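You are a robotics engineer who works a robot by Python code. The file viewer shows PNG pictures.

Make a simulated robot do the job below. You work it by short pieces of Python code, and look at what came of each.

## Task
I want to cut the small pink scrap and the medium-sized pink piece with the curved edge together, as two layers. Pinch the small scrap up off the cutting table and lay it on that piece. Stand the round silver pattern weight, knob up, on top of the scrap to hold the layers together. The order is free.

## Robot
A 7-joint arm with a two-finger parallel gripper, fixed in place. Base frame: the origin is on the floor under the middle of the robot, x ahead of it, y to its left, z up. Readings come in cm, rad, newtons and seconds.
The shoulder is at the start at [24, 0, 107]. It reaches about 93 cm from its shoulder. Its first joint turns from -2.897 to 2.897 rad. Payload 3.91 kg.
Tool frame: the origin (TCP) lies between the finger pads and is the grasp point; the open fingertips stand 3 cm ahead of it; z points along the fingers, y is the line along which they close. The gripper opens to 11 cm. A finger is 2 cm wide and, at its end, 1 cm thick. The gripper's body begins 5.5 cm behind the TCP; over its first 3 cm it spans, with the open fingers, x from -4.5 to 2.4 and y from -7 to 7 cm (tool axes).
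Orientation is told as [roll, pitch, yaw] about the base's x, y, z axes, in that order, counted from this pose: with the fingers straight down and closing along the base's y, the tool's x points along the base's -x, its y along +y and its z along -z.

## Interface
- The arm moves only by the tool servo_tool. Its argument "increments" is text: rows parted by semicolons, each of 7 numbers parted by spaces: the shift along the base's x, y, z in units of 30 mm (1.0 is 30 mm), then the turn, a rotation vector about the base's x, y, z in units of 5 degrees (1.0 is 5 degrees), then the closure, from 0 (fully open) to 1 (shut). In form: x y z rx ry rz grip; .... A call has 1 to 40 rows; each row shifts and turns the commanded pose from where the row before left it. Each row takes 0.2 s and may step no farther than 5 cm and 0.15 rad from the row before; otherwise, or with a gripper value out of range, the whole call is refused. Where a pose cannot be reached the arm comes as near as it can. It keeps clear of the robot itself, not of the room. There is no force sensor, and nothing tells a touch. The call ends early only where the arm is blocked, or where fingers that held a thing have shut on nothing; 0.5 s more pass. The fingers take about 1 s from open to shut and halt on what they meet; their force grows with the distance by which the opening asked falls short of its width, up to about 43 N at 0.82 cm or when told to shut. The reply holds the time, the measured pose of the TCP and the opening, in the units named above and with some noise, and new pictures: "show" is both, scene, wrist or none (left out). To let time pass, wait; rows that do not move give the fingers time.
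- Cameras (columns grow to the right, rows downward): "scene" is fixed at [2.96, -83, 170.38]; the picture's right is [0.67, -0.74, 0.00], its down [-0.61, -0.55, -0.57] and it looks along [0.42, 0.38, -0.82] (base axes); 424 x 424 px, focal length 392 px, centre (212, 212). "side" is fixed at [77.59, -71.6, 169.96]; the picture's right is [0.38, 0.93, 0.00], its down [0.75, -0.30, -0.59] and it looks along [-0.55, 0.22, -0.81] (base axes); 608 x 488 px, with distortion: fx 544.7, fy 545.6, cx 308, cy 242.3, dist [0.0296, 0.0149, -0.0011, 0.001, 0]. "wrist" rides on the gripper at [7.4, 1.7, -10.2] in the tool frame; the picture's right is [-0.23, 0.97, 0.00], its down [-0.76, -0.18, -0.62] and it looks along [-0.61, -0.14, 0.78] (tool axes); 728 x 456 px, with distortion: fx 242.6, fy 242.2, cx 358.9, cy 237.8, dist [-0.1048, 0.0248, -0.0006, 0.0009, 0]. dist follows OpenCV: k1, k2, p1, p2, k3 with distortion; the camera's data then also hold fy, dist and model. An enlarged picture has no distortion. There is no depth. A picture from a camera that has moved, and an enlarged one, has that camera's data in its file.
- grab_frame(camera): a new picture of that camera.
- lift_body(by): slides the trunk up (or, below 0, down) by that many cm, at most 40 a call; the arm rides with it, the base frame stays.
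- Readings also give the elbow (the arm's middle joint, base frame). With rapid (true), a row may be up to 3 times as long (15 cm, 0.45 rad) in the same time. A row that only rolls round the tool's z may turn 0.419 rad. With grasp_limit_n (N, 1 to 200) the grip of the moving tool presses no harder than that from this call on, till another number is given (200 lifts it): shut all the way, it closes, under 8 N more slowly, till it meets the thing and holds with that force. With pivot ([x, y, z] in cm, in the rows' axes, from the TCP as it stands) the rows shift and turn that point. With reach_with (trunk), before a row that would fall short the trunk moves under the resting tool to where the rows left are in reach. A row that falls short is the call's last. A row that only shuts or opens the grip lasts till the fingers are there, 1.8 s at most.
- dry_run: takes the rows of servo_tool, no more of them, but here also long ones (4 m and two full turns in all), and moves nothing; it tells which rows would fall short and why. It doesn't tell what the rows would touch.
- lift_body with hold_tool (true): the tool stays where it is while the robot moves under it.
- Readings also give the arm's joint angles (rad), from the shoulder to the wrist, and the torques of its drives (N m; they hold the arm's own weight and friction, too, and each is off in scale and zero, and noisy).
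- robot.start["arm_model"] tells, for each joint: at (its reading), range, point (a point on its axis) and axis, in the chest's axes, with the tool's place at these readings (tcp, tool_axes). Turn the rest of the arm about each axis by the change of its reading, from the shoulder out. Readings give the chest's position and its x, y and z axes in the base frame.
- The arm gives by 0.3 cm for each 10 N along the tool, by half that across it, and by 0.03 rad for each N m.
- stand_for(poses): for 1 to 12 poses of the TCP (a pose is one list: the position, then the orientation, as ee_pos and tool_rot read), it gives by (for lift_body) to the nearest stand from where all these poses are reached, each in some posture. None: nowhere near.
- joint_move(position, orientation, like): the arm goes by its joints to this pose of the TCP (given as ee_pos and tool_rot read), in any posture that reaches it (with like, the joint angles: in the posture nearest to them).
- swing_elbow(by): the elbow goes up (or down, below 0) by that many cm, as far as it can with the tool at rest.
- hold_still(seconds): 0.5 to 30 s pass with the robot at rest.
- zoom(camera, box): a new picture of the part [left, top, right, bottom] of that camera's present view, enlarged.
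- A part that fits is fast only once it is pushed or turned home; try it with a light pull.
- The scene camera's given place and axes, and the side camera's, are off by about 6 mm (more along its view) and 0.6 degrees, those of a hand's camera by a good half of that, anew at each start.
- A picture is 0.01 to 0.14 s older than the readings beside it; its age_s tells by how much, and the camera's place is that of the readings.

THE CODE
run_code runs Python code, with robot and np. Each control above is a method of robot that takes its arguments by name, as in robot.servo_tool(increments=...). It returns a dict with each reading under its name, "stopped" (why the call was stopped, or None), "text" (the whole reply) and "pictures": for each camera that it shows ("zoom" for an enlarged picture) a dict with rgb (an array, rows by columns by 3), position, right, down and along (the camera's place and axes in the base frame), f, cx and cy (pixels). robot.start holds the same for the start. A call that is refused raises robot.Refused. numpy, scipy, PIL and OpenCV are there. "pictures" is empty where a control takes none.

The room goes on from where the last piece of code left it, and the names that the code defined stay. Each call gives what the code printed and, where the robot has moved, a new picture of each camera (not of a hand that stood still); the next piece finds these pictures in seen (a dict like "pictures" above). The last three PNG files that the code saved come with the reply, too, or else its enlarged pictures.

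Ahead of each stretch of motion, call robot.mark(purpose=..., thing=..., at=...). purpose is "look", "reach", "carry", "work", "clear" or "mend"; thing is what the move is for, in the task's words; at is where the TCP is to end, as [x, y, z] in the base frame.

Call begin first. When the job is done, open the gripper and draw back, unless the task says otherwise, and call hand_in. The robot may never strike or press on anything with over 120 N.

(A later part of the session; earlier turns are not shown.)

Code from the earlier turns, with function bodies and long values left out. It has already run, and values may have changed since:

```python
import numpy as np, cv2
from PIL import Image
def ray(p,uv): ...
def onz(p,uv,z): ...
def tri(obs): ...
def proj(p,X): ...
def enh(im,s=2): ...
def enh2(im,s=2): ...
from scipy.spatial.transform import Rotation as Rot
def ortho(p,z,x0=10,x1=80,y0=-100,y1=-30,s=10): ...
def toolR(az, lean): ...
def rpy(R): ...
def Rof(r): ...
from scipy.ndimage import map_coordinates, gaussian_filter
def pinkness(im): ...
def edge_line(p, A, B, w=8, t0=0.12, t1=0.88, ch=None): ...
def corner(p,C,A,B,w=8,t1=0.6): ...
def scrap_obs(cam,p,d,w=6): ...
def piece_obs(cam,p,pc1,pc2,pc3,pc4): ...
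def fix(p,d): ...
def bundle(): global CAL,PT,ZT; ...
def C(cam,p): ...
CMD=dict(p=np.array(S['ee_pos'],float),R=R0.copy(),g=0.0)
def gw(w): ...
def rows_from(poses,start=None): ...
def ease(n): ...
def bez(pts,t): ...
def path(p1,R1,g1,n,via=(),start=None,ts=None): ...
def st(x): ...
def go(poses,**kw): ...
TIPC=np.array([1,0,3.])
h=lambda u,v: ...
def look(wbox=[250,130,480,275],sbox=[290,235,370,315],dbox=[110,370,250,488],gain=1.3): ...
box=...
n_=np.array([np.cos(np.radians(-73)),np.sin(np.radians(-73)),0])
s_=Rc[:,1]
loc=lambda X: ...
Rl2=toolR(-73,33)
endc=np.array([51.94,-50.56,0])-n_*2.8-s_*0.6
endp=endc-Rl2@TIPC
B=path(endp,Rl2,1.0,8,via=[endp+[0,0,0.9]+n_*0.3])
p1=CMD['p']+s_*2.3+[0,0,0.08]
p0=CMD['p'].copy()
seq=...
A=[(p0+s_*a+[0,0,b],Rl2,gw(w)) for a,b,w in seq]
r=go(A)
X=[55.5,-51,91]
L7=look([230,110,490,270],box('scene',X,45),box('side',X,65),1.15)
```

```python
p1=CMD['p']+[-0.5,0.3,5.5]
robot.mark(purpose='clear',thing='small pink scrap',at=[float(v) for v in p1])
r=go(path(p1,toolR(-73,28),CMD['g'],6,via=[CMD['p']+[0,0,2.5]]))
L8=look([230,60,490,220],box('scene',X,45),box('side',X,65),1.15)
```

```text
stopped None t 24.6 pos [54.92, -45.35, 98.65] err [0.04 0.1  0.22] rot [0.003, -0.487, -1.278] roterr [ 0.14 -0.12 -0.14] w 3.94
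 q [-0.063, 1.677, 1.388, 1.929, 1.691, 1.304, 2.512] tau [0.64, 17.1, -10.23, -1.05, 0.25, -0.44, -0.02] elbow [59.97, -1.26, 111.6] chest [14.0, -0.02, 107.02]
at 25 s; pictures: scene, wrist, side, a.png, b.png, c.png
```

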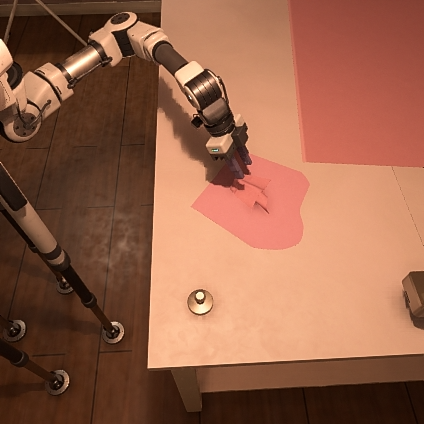

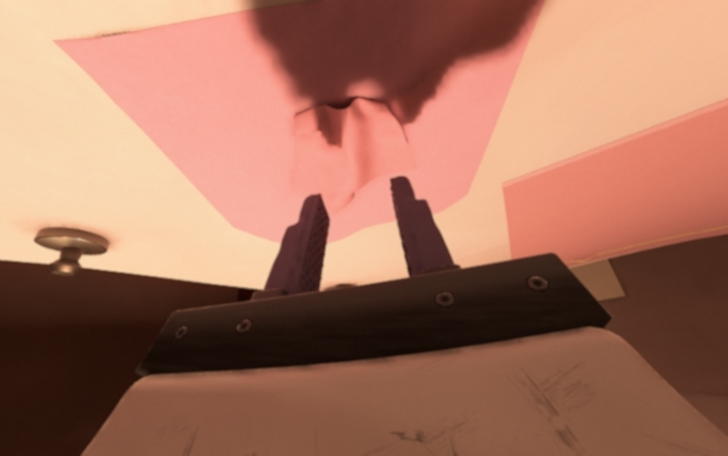

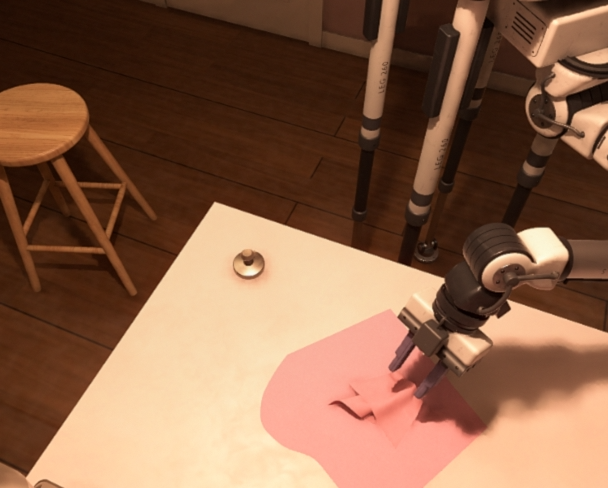

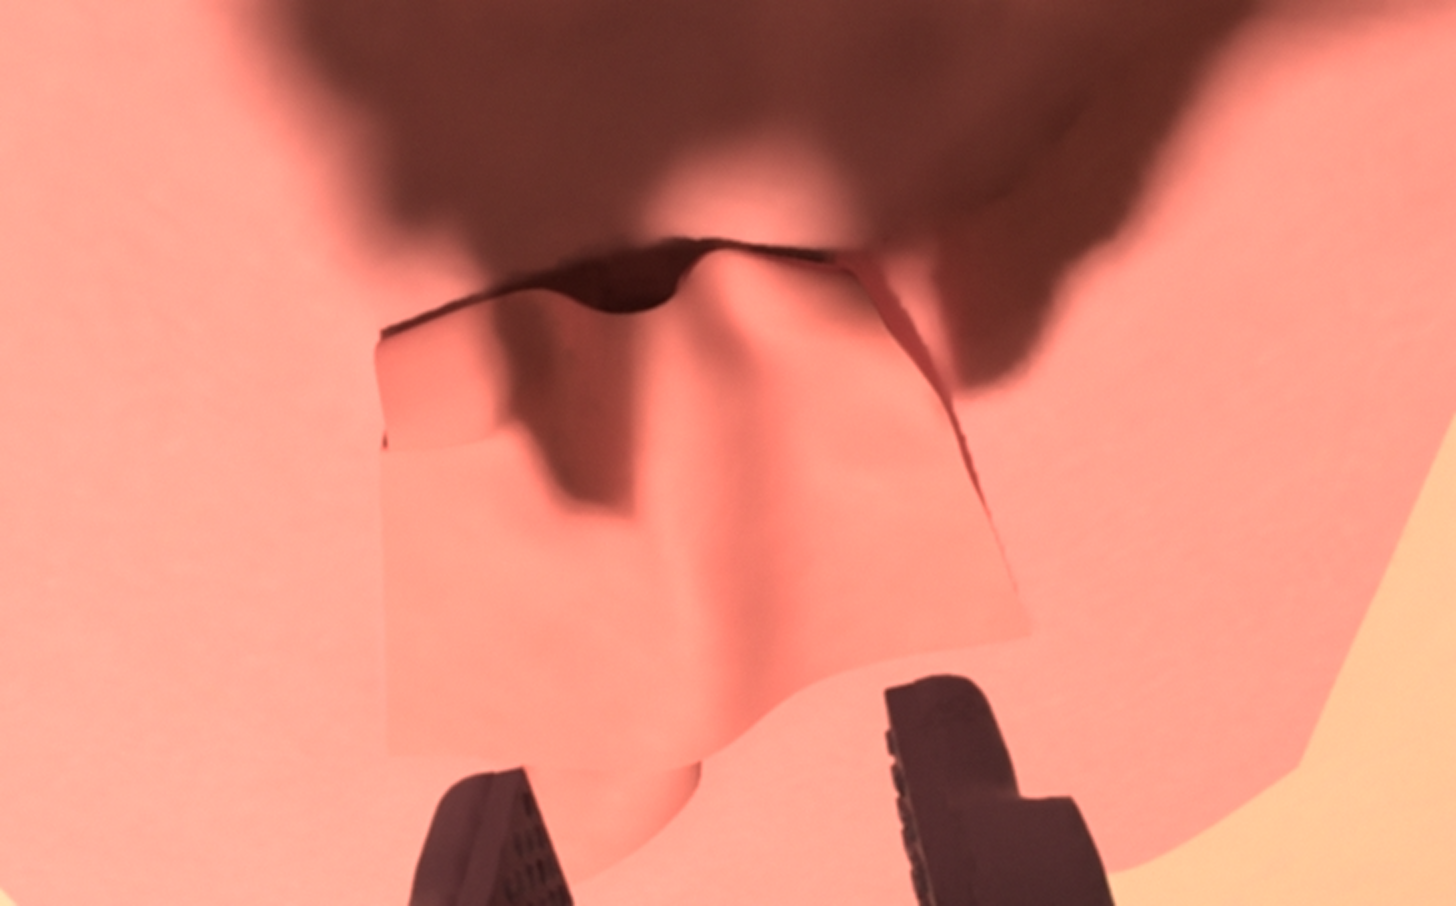

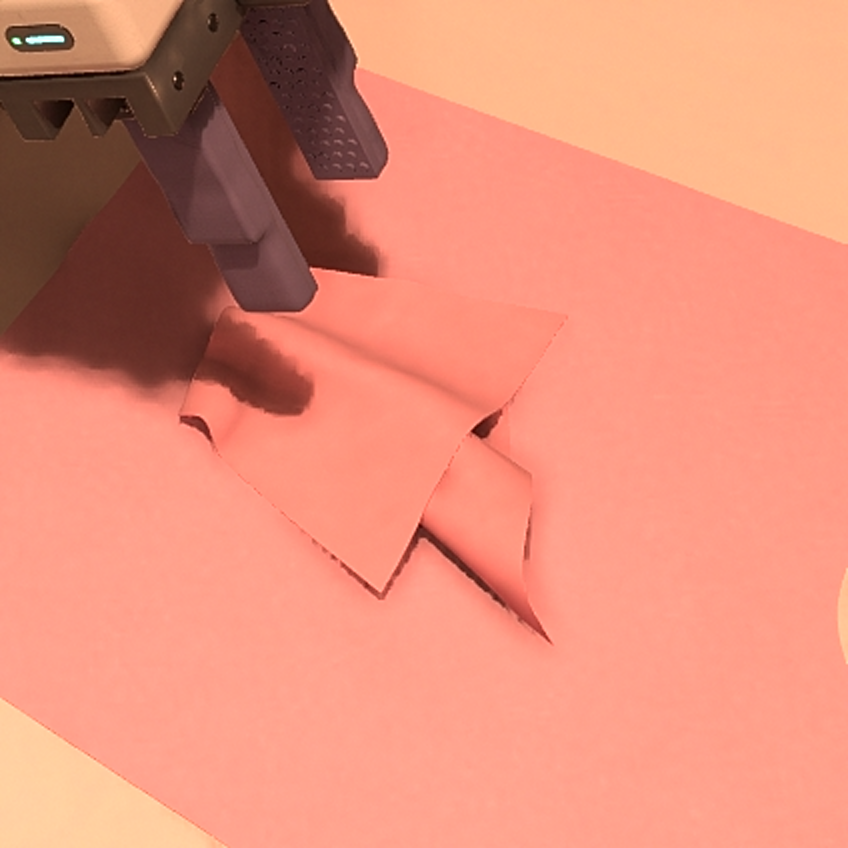

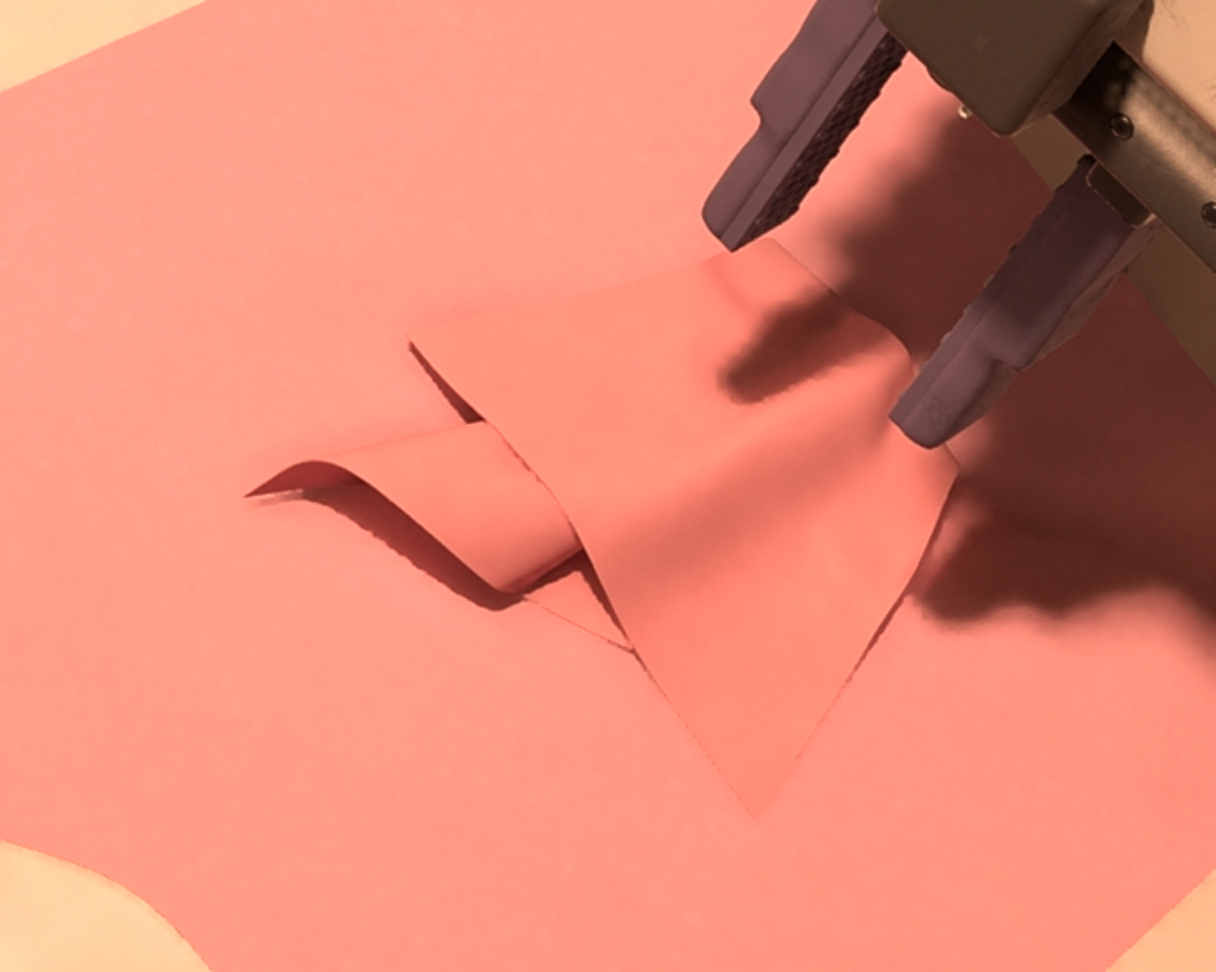

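```python
X=[56,-55,91]
L9=look([290,150,410,225],box('scene',X,35),box('side',X,41),1.1)
sc,sd_=C('scene',L8['scene']),C('side',L8['side'])
for n,u,v in [('tip',(553,645),(244,497)),('c1',(382,594),(407,335)),('c2',(568,316),(757,820)),('f1',(180,414),(770,238)),('n2',(505,408),(632,651))]:
    print(n,*tri([(sc,h(*u)),(sd_,h(*v))]))
def dens(pts,k=30):
    pts=np.array(pts,float);return np.vstack([np.linspace(a,b,k) for a,b in zip(pts[:-1],pts[1:])])
cs_=dens([(553,645),(536,615),(526,590),(523,565),(525,535),(530,505),(532,478)])
for v in [(244,497),(275,476),(300,463),(325,461),(350,472),(400,508),(450,548),(495,587),(510,593)]:
    best=min((tri([(sc,h(*u)),(sd_,h(*v))]) for u in cs_),key=lambda t:t[1][0]);print(v,best)
```

```text
tip [ 52.57 -57.62  90.15] [0.0043286569575548385, 0.0043286569575481226]
c1 [ 50.79 -53.25  90.21] [0.02994464193380194, 0.029944641933800406]
c2 [ 61.91 -51.04  89.82] [0.02021272739541942, 0.02021272739541514]
f1 [ 51.73 -45.41  90.23] [0.005162636494684275, 0.005162636494675181]
n2 [ 58.14 -51.76  89.84] [0.015248138771188318, 0.015248138771165175]
(244, 497) (array([ 52.57, -57.62,  90.15]), [0.0043286569575548385, 0.0043286569575481226])
(275, 476) (array([ 52.61, -56.98,  90.78]), [0.005169501450870626, 0.005169501450883006])
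(300, 463) (array([ 52.72, -56.52,  91.27]), [0.0011813611955710436, 0.0011813611955836067])
(325, 461) (array([ 52.99, -56.12,  91.66]), [0.0029120480942695388, 0.00291204809425554])
(350, 472) (array([ 53.41, -55.78,  91.78]), [0.0025035027657987065, 0.0025035027657908456])
(400, 508) (array([ 54.4 , -55.16,  91.67]), [0.0016417985700546238, 0.0016417985700645594])
(450, 548) (array([ 55.41, -54.54,  91.42]), [0.0020708808603448095, 0.0020708808603276912])
(495, 587) (array([ 56.23, -53.96,  90.61]), [0.08145063800266367, 0.0814506380026834])
(510, 593) (array([ 56.39, -53.78,  90.36]), [0.17087159297961993, 0.1708715929796308])
at 25 s; pictures: a.png, b.png, c.png
```

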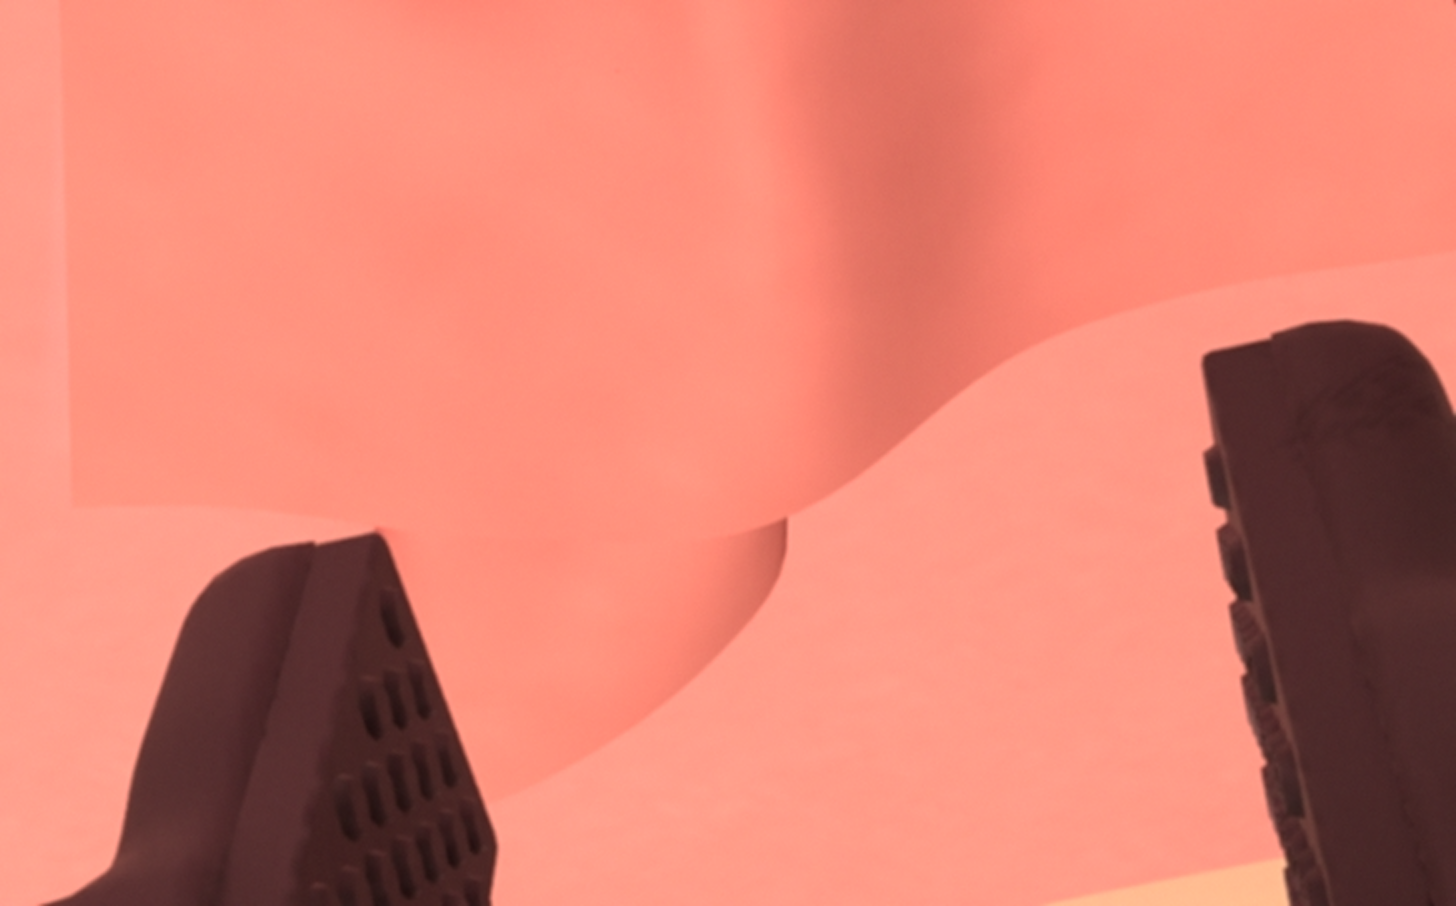

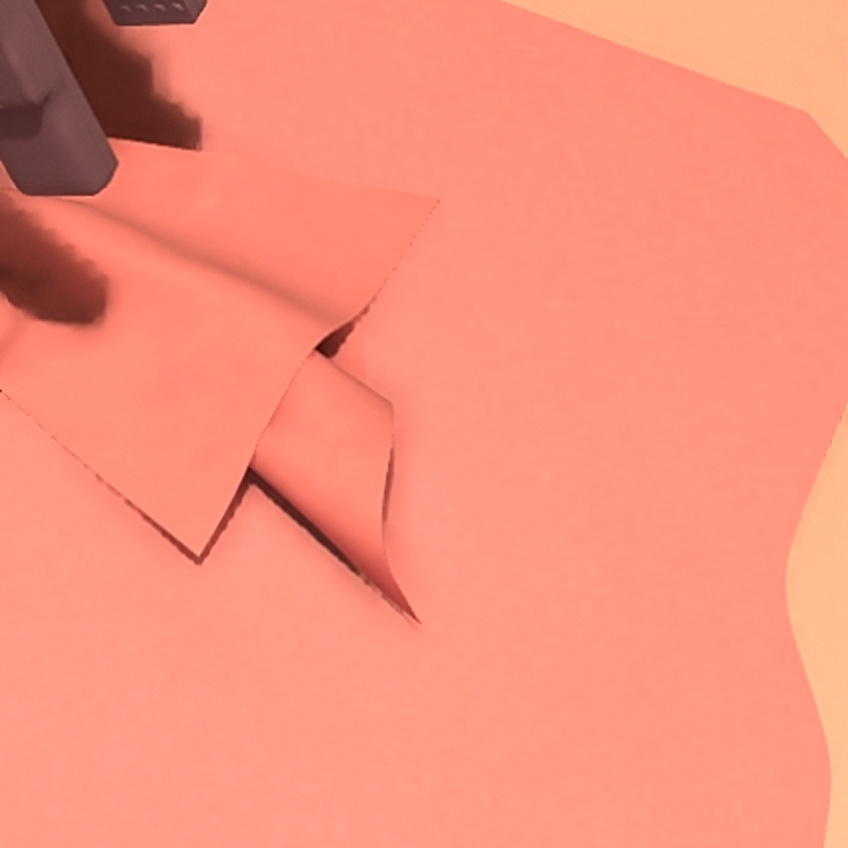

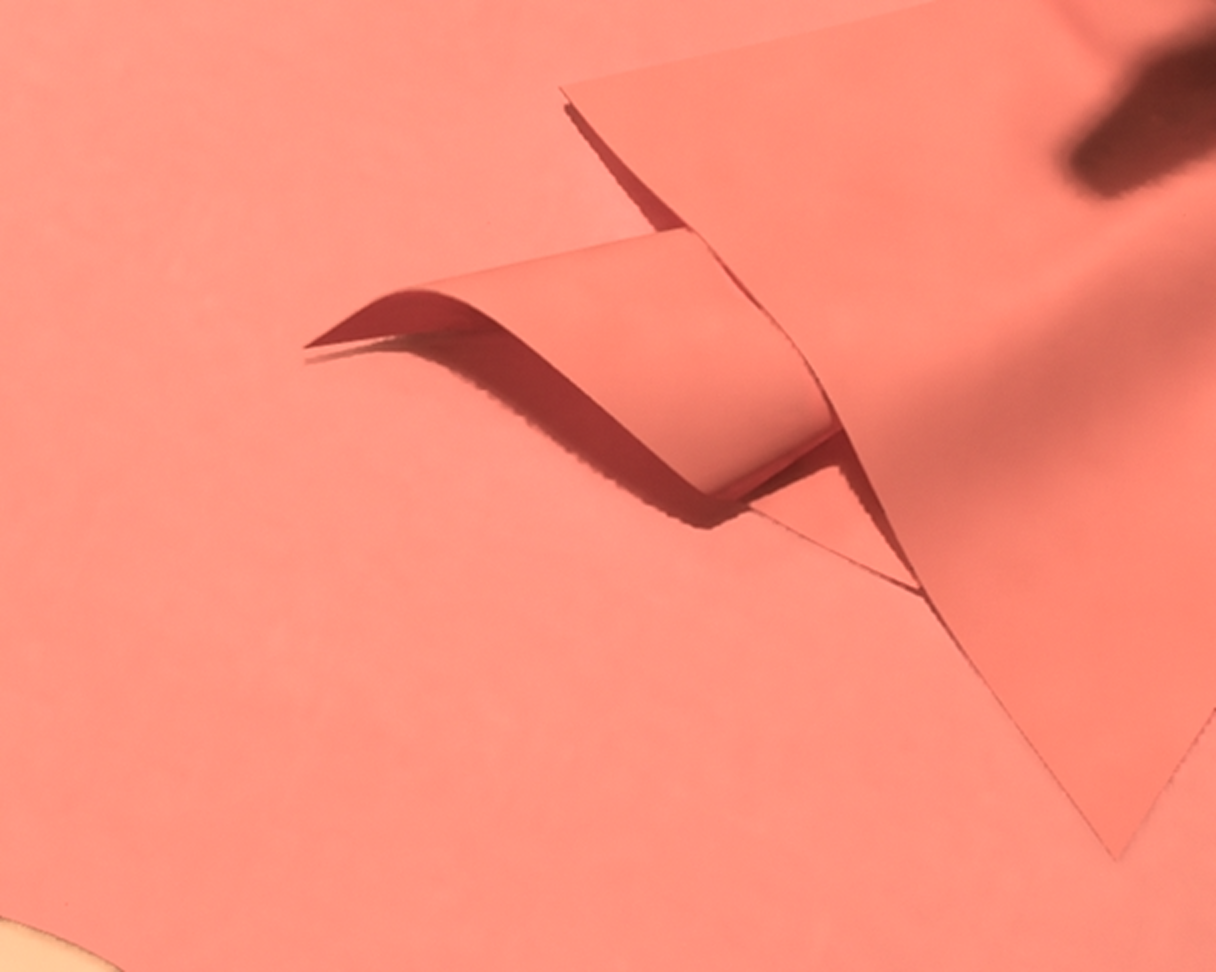

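```python
for L,cmd,obs in [(L7,st(A[-1]),[((-1,1),(386,303),(838,545)),((-1,-1),(328,409),(691,386))]),(L8,CMD,[((-1,1),(378,178),(889,414)),((-1,-1),(318,285),(732,251))])]:
    for s,u,v in obs:
        X_,e=tri([(C('scene',L['scene']),h(*u)),(C('side',L['side']),h(*v))]);print(X_,X_-(cmd['p']+cmd['R']@np.array([s[0],s[1]*2.05,3])),e[0])
Rm=toolR(-84,12)
gc=np.array([52.6,-56.5,90.3]);gp=gc-Rm@TIPC
M1=path(gp,Rm,gw(2.4),11,via=[gp+[0.3,-0.5,6.5],gp+[0,-0.5,3]])
M2=path(gp,Rm,1.0,3,start=st(M1[-1]))
for roll in (30,40):
    Rm2=Rot.from_euler('y',roll,degrees=True).as_matrix()@toolR(-86,18)
    gp2=np.array([50.0,-56.1,91.5])-Rm2@TIPC
    M3=path(gp2,Rm2,1.0,9,start=st(M2[-1]),via=[gp+[0,0,1.3]])
    print(roll,Rm2[:,2],robot.dry_run(increments=rows_from(M1+M2+M3))['text'])
```

```text
[ 58.1  -47.42  90.92] [ 0.03  0.09 -0.04] 0.032847639086848526
[ 54.14 -48.6   90.93] [-0.    0.12 -0.03] 0.018326178360387076
[ 57.6  -46.98  96.28] [0.08 0.06 0.02] 0.02659196814636376
[ 53.66 -48.19  96.33] [0.07 0.05 0.08] 0.004133519658771267
30 [-0.46 -0.31 -0.83] every row is in reach
40 [-0.59 -0.31 -0.74] every row is in reach
at 25 s; pictures: scene, wrist, side
```

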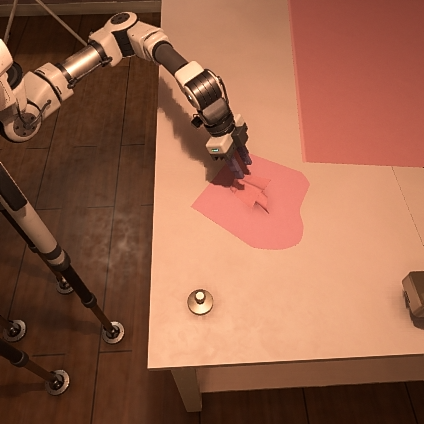

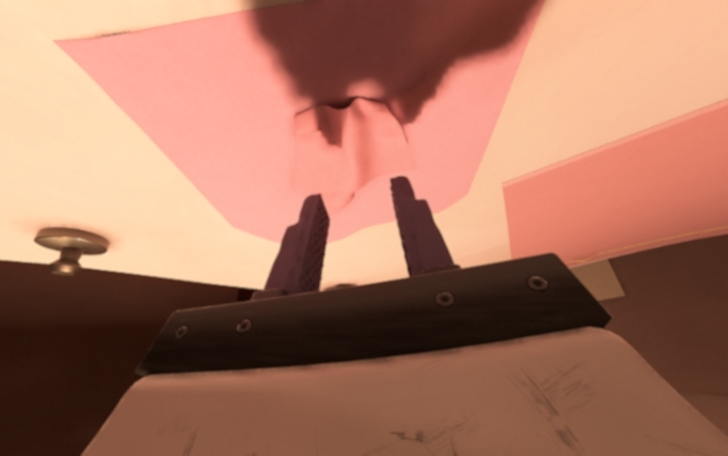

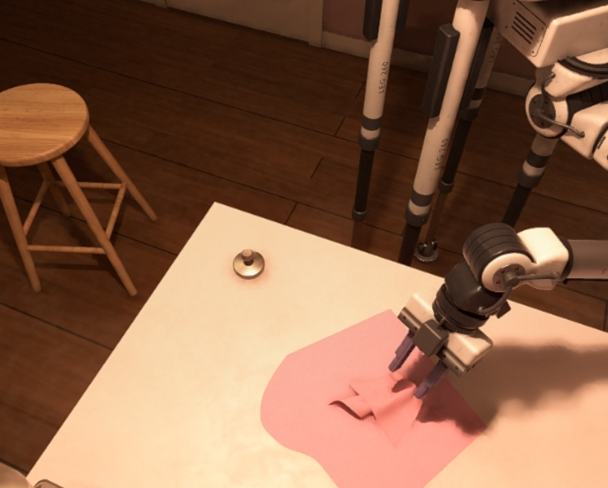

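```python
gc=np.array([52.58,-56.5,90.2]);gp=gc-Rm@TIPC
M1=path(gp,Rm,gw(2.4),11,via=[gp+[0.3,-0.5,6.5],gp+[0,-0.5,3]])
robot.mark(purpose='mend',thing='curled point of the small pink scrap',at=[float(v) for v in gp])
r=go(M1)
X=[54,-54,91]
L10=look([230,90,490,250],box('scene',X,40),box('side',X,55),1.15)
```

```text
stopped None t 27.1 pos [52.69, -56.72, 93.38] err [0.07 0.13 0.04] rot [-0.002, -0.212, -1.461] roterr [-0.16  0.1   0.27] w 2.55
 q [0.382, 1.667, 1.517, 1.381, 1.55, 1.44, 2.833] tau [-0.01, 20.94, -9.45, -0.13, 0.15, -0.38, -0.08] elbow [55.78, -16.85, 110.43] chest [14.0, -0.01, 107.02]
at 27 s; pictures: scene, wrist, side, a.png, b.png, c.png
```

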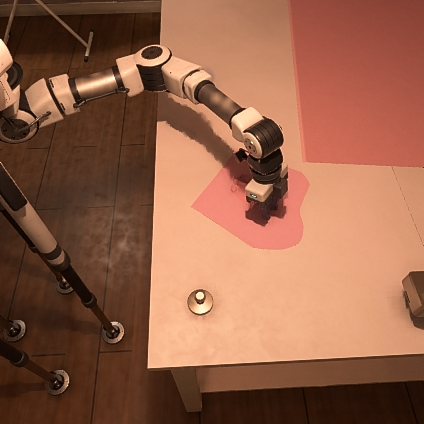

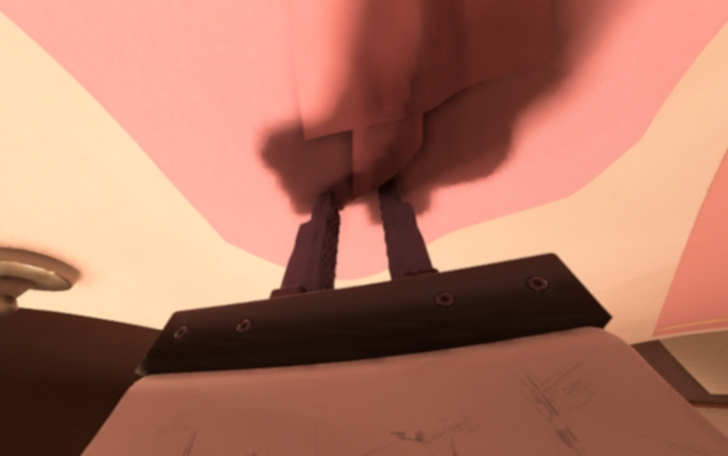

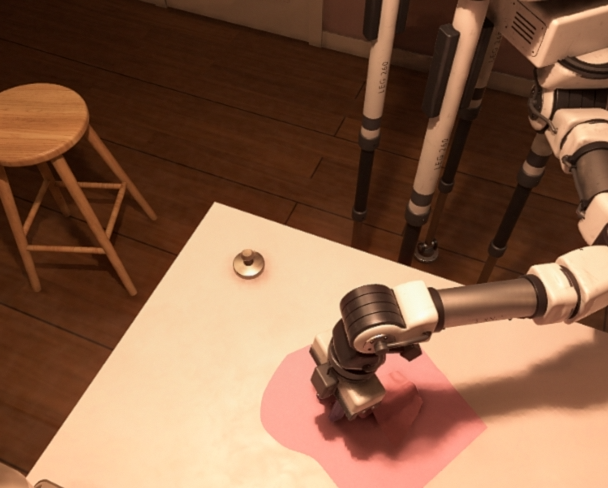

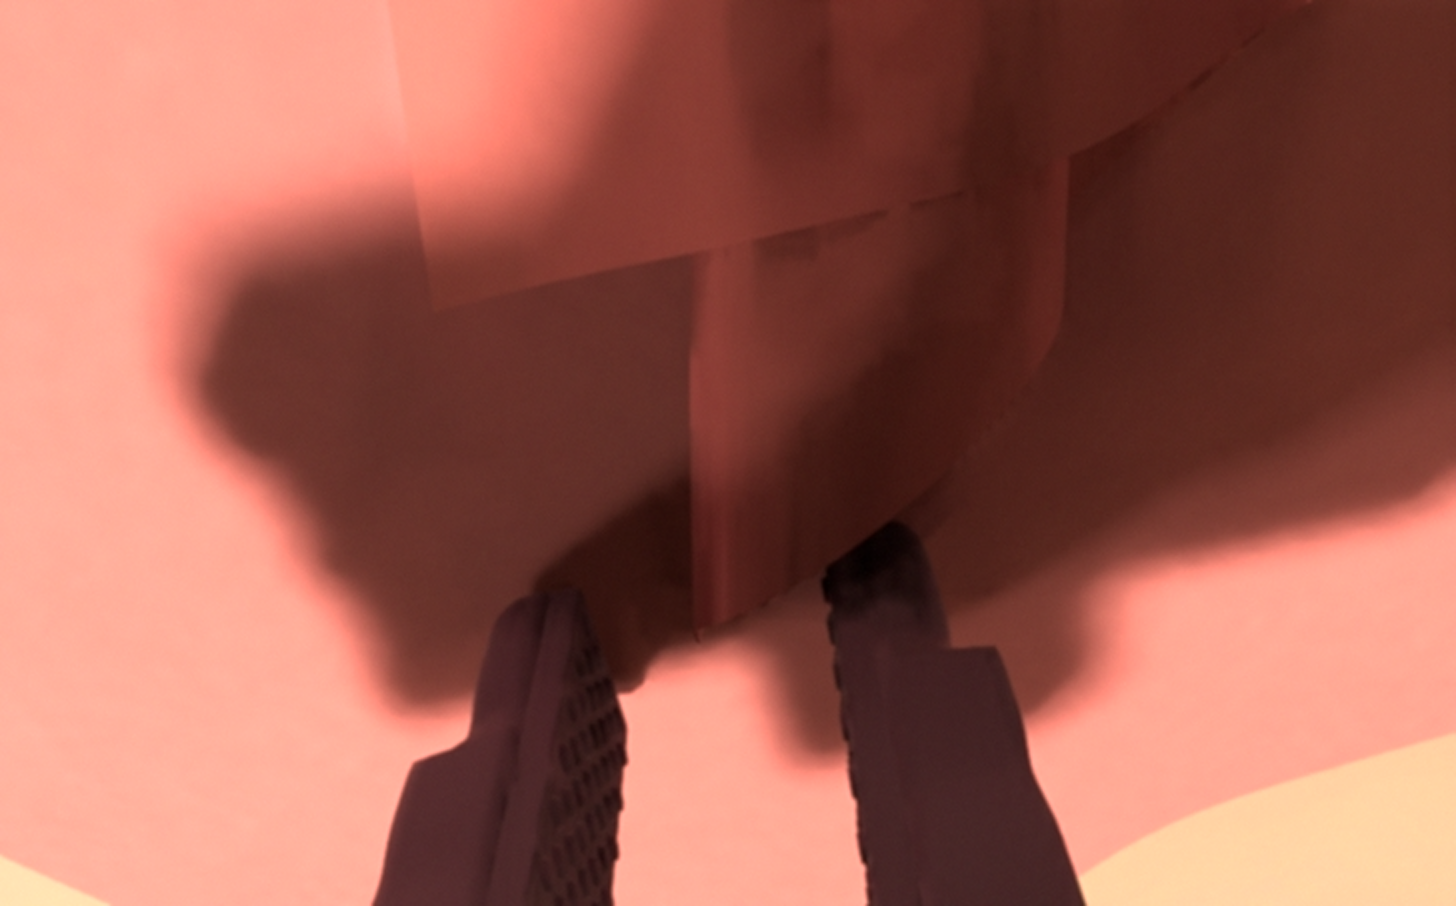

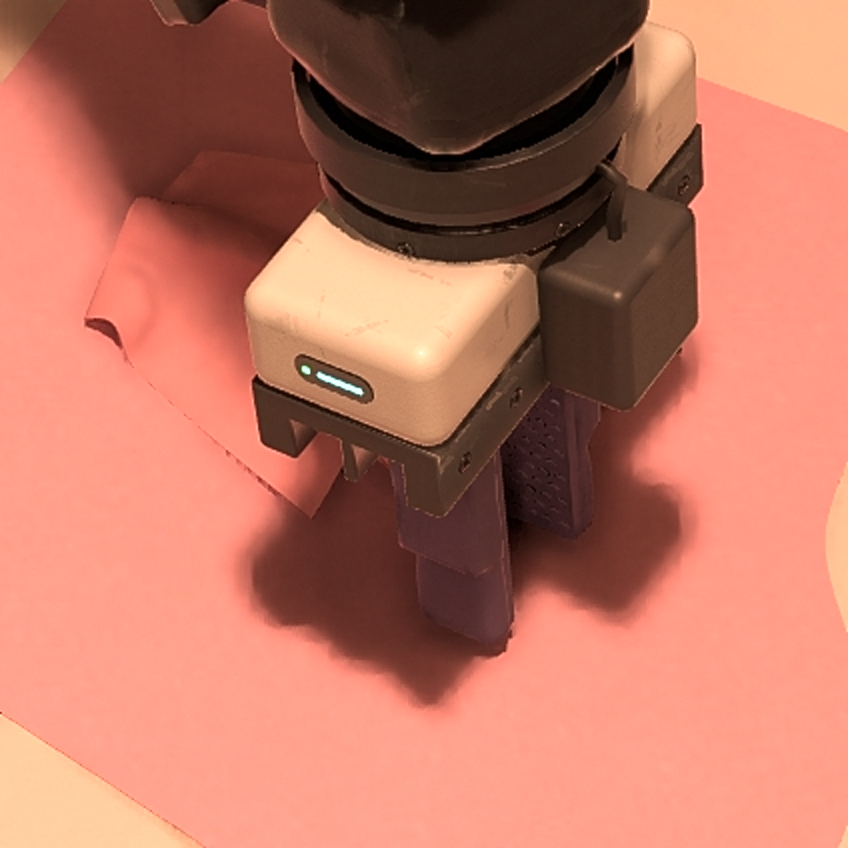

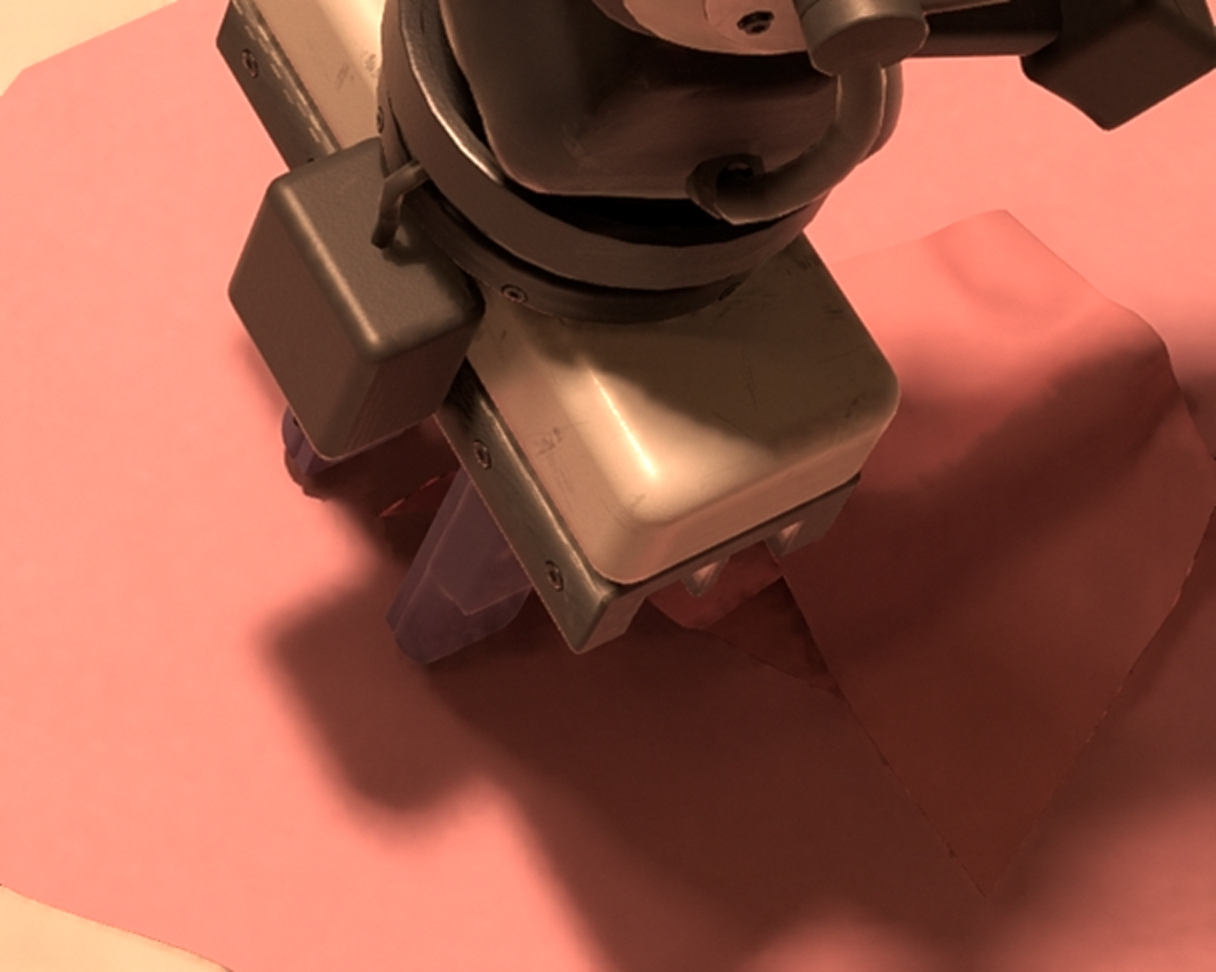

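```python
Rm2=Rot.from_euler('y',35,degrees=True).as_matrix()@toolR(-86,18)
gp2=np.array([49.9,-56.2,91.5])-Rm2@TIPC
robot.mark(purpose='mend',thing='curled point of the small pink scrap',at=[float(v) for v in gp2])
g1=gp+[0,0.12,0]
M2=[(g1,Rm,gw(1.2)),(g1,Rm,1.0)]
M3=path(gp2,Rm2,1.0,9,start=st(M2[-1]),via=[g1+[0,0,1.3]])
r=go(M2+M3)
X=[54,-53,91]
L11=look([230,60,520,250],box('scene',X,45),box('side',X,65),1.15)
```

```text
stopped None t 30.0 pos [51.85, -56.19, 94.21] err [0.13 0.03 0.12] rot [-0.629, -0.217, -1.332] roterr [-0.05  0.16 -0.07] w 0.1
 q [0.326, 1.454, 1.304, 1.216, 1.192, 1.466, 3.009] tau [0.56, 22.23, -9.52, 1.69, -0.67, -0.29, 0.04] elbow [56.87, -14.63, 103.9] chest [14.0, -0.01, 107.02]
at 30 s; pictures: scene, wrist, side, a.png, b.png, c.png
```

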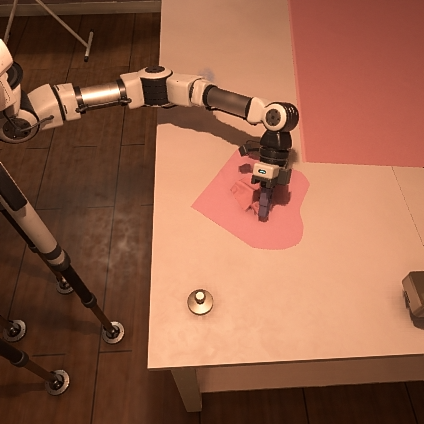

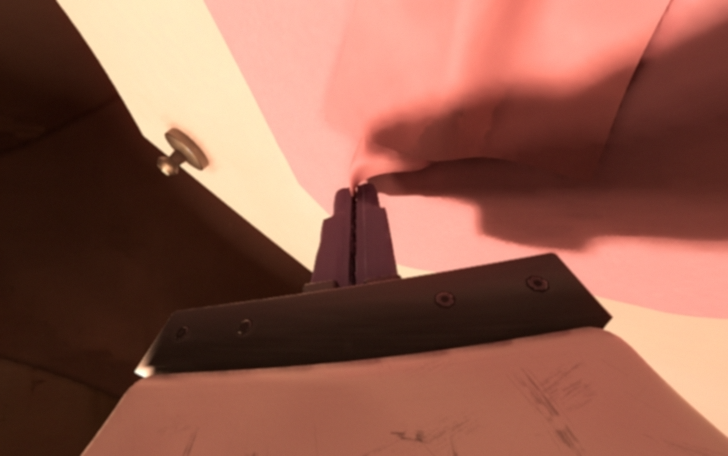

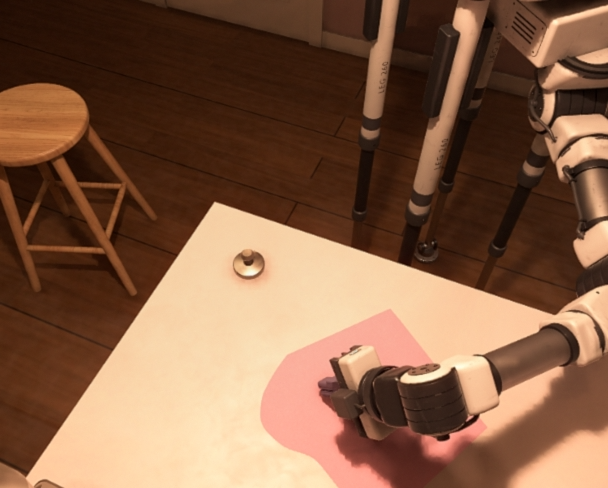

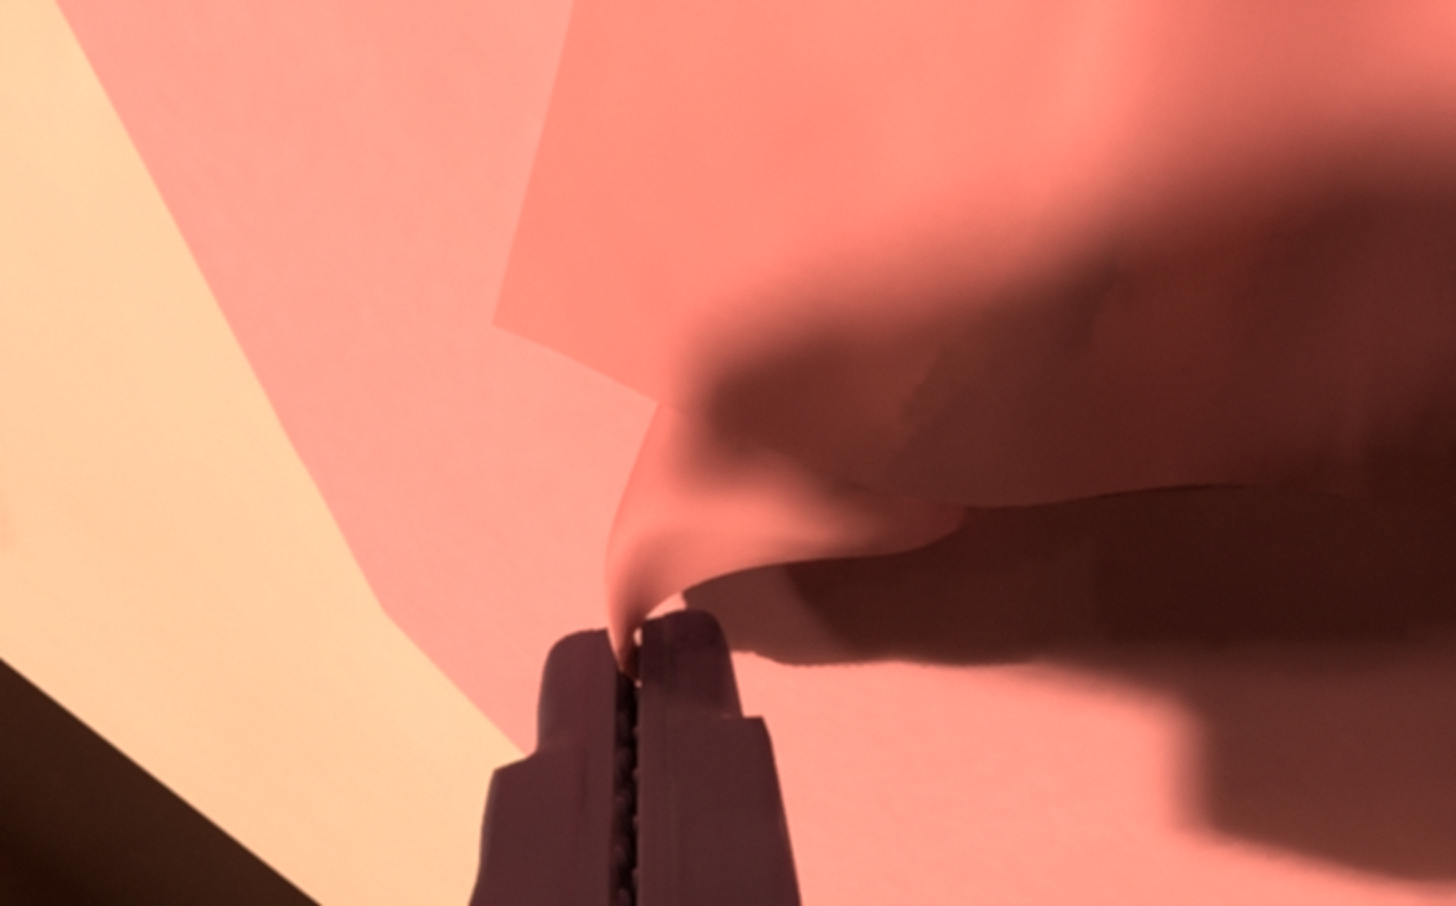

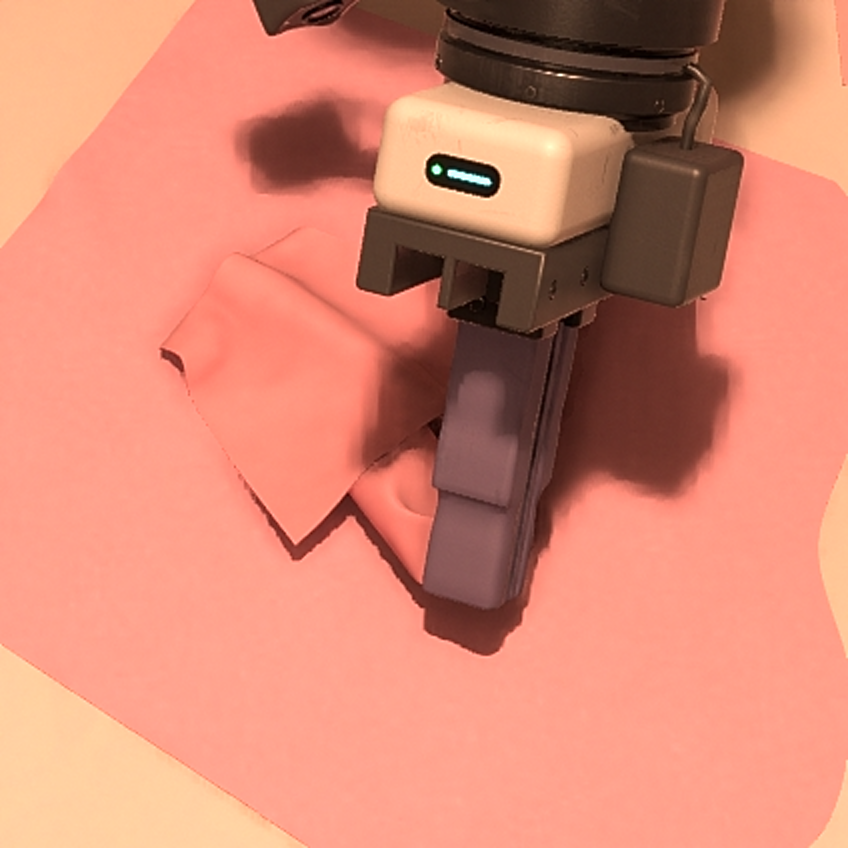

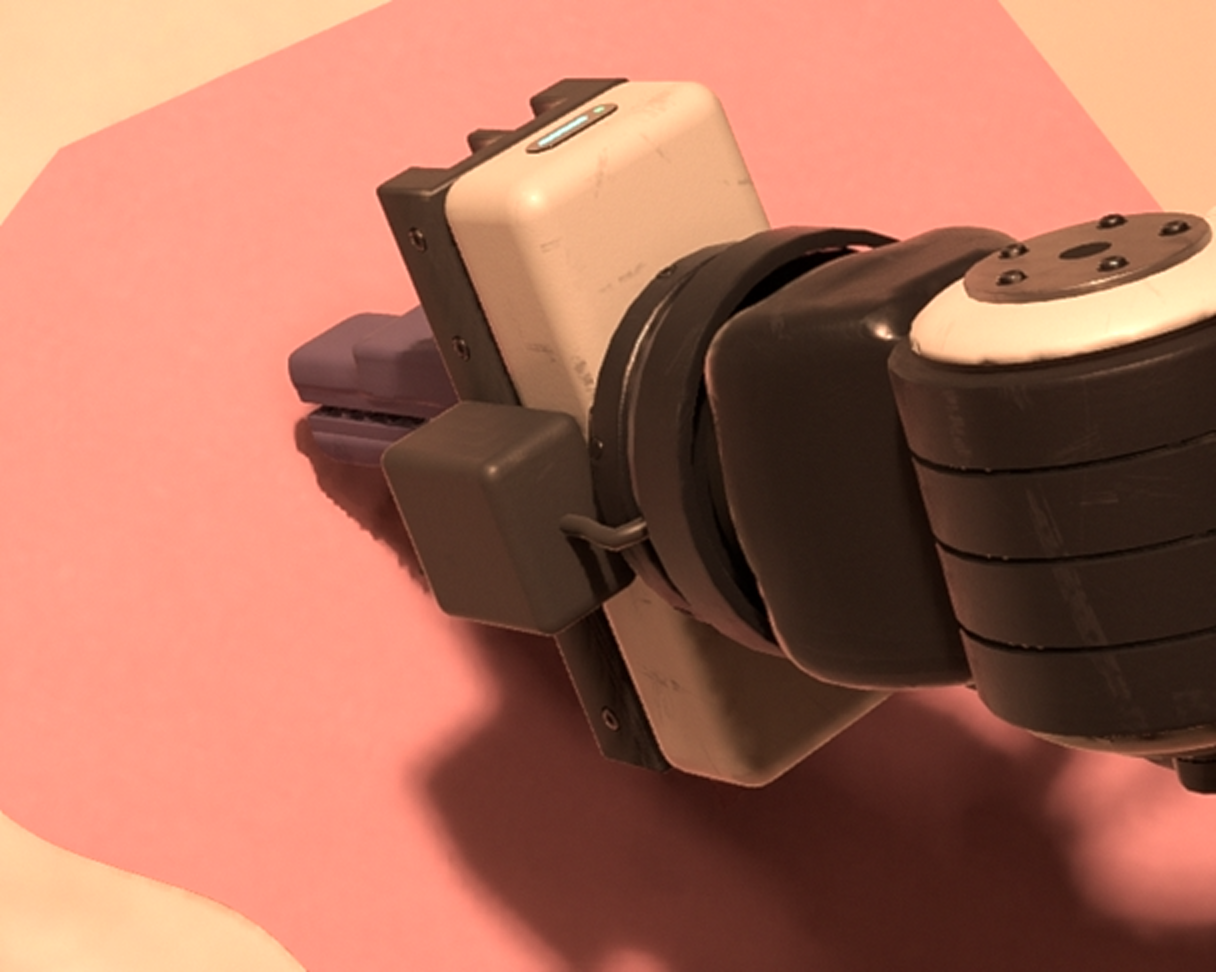

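```python
w=robot.zoom(camera='wrist',box=[300,0,700,250])['pictures']['zoom']
def loc_enh(im,s=2,k=3):
    g=np.log(im.astype(float).mean(2)+5);b=gaussian_filter(g,18);o=128+(g-b)*k*128+(b-b.mean())*50
    return np.clip(cv2.resize(o,None,fx=s,fy=s,interpolation=cv2.INTER_CUBIC),0,255).astype(np.uint8)
Image.fromarray(enh(255*(w['rgb']/255.)**0.7)).save('a.png');Image.fromarray(loc_enh(w['rgb'])).save('b.png');Image.fromarray(loc_enh(L11['scene']['rgb'])).save('c.png')
print('c1',tri([(C('wrist',L11['wrist']),h(493,323)),(C('scene',L11['scene']),h(297,544))]))
print('f1',onz(C('scene',L11['scene']),h(160,348),90.25),'f2',onz(C('scene',L11['scene']),h(302,227),90.2),'before',onz(C('scene',L10['scene']),h(200,152),90.2))
```

```text
c1 (array([ 48.59, -52.61,  91.21]), [0.09307016304746009, 0.09307016304747659])
f1 [ 51.7  -45.39  90.25] f2 [ 57.65 -45.55  90.2 ] before [ 57.62 -44.13  90.2 ]
at 30 s; pictures: a.png, b.png, c.png
```

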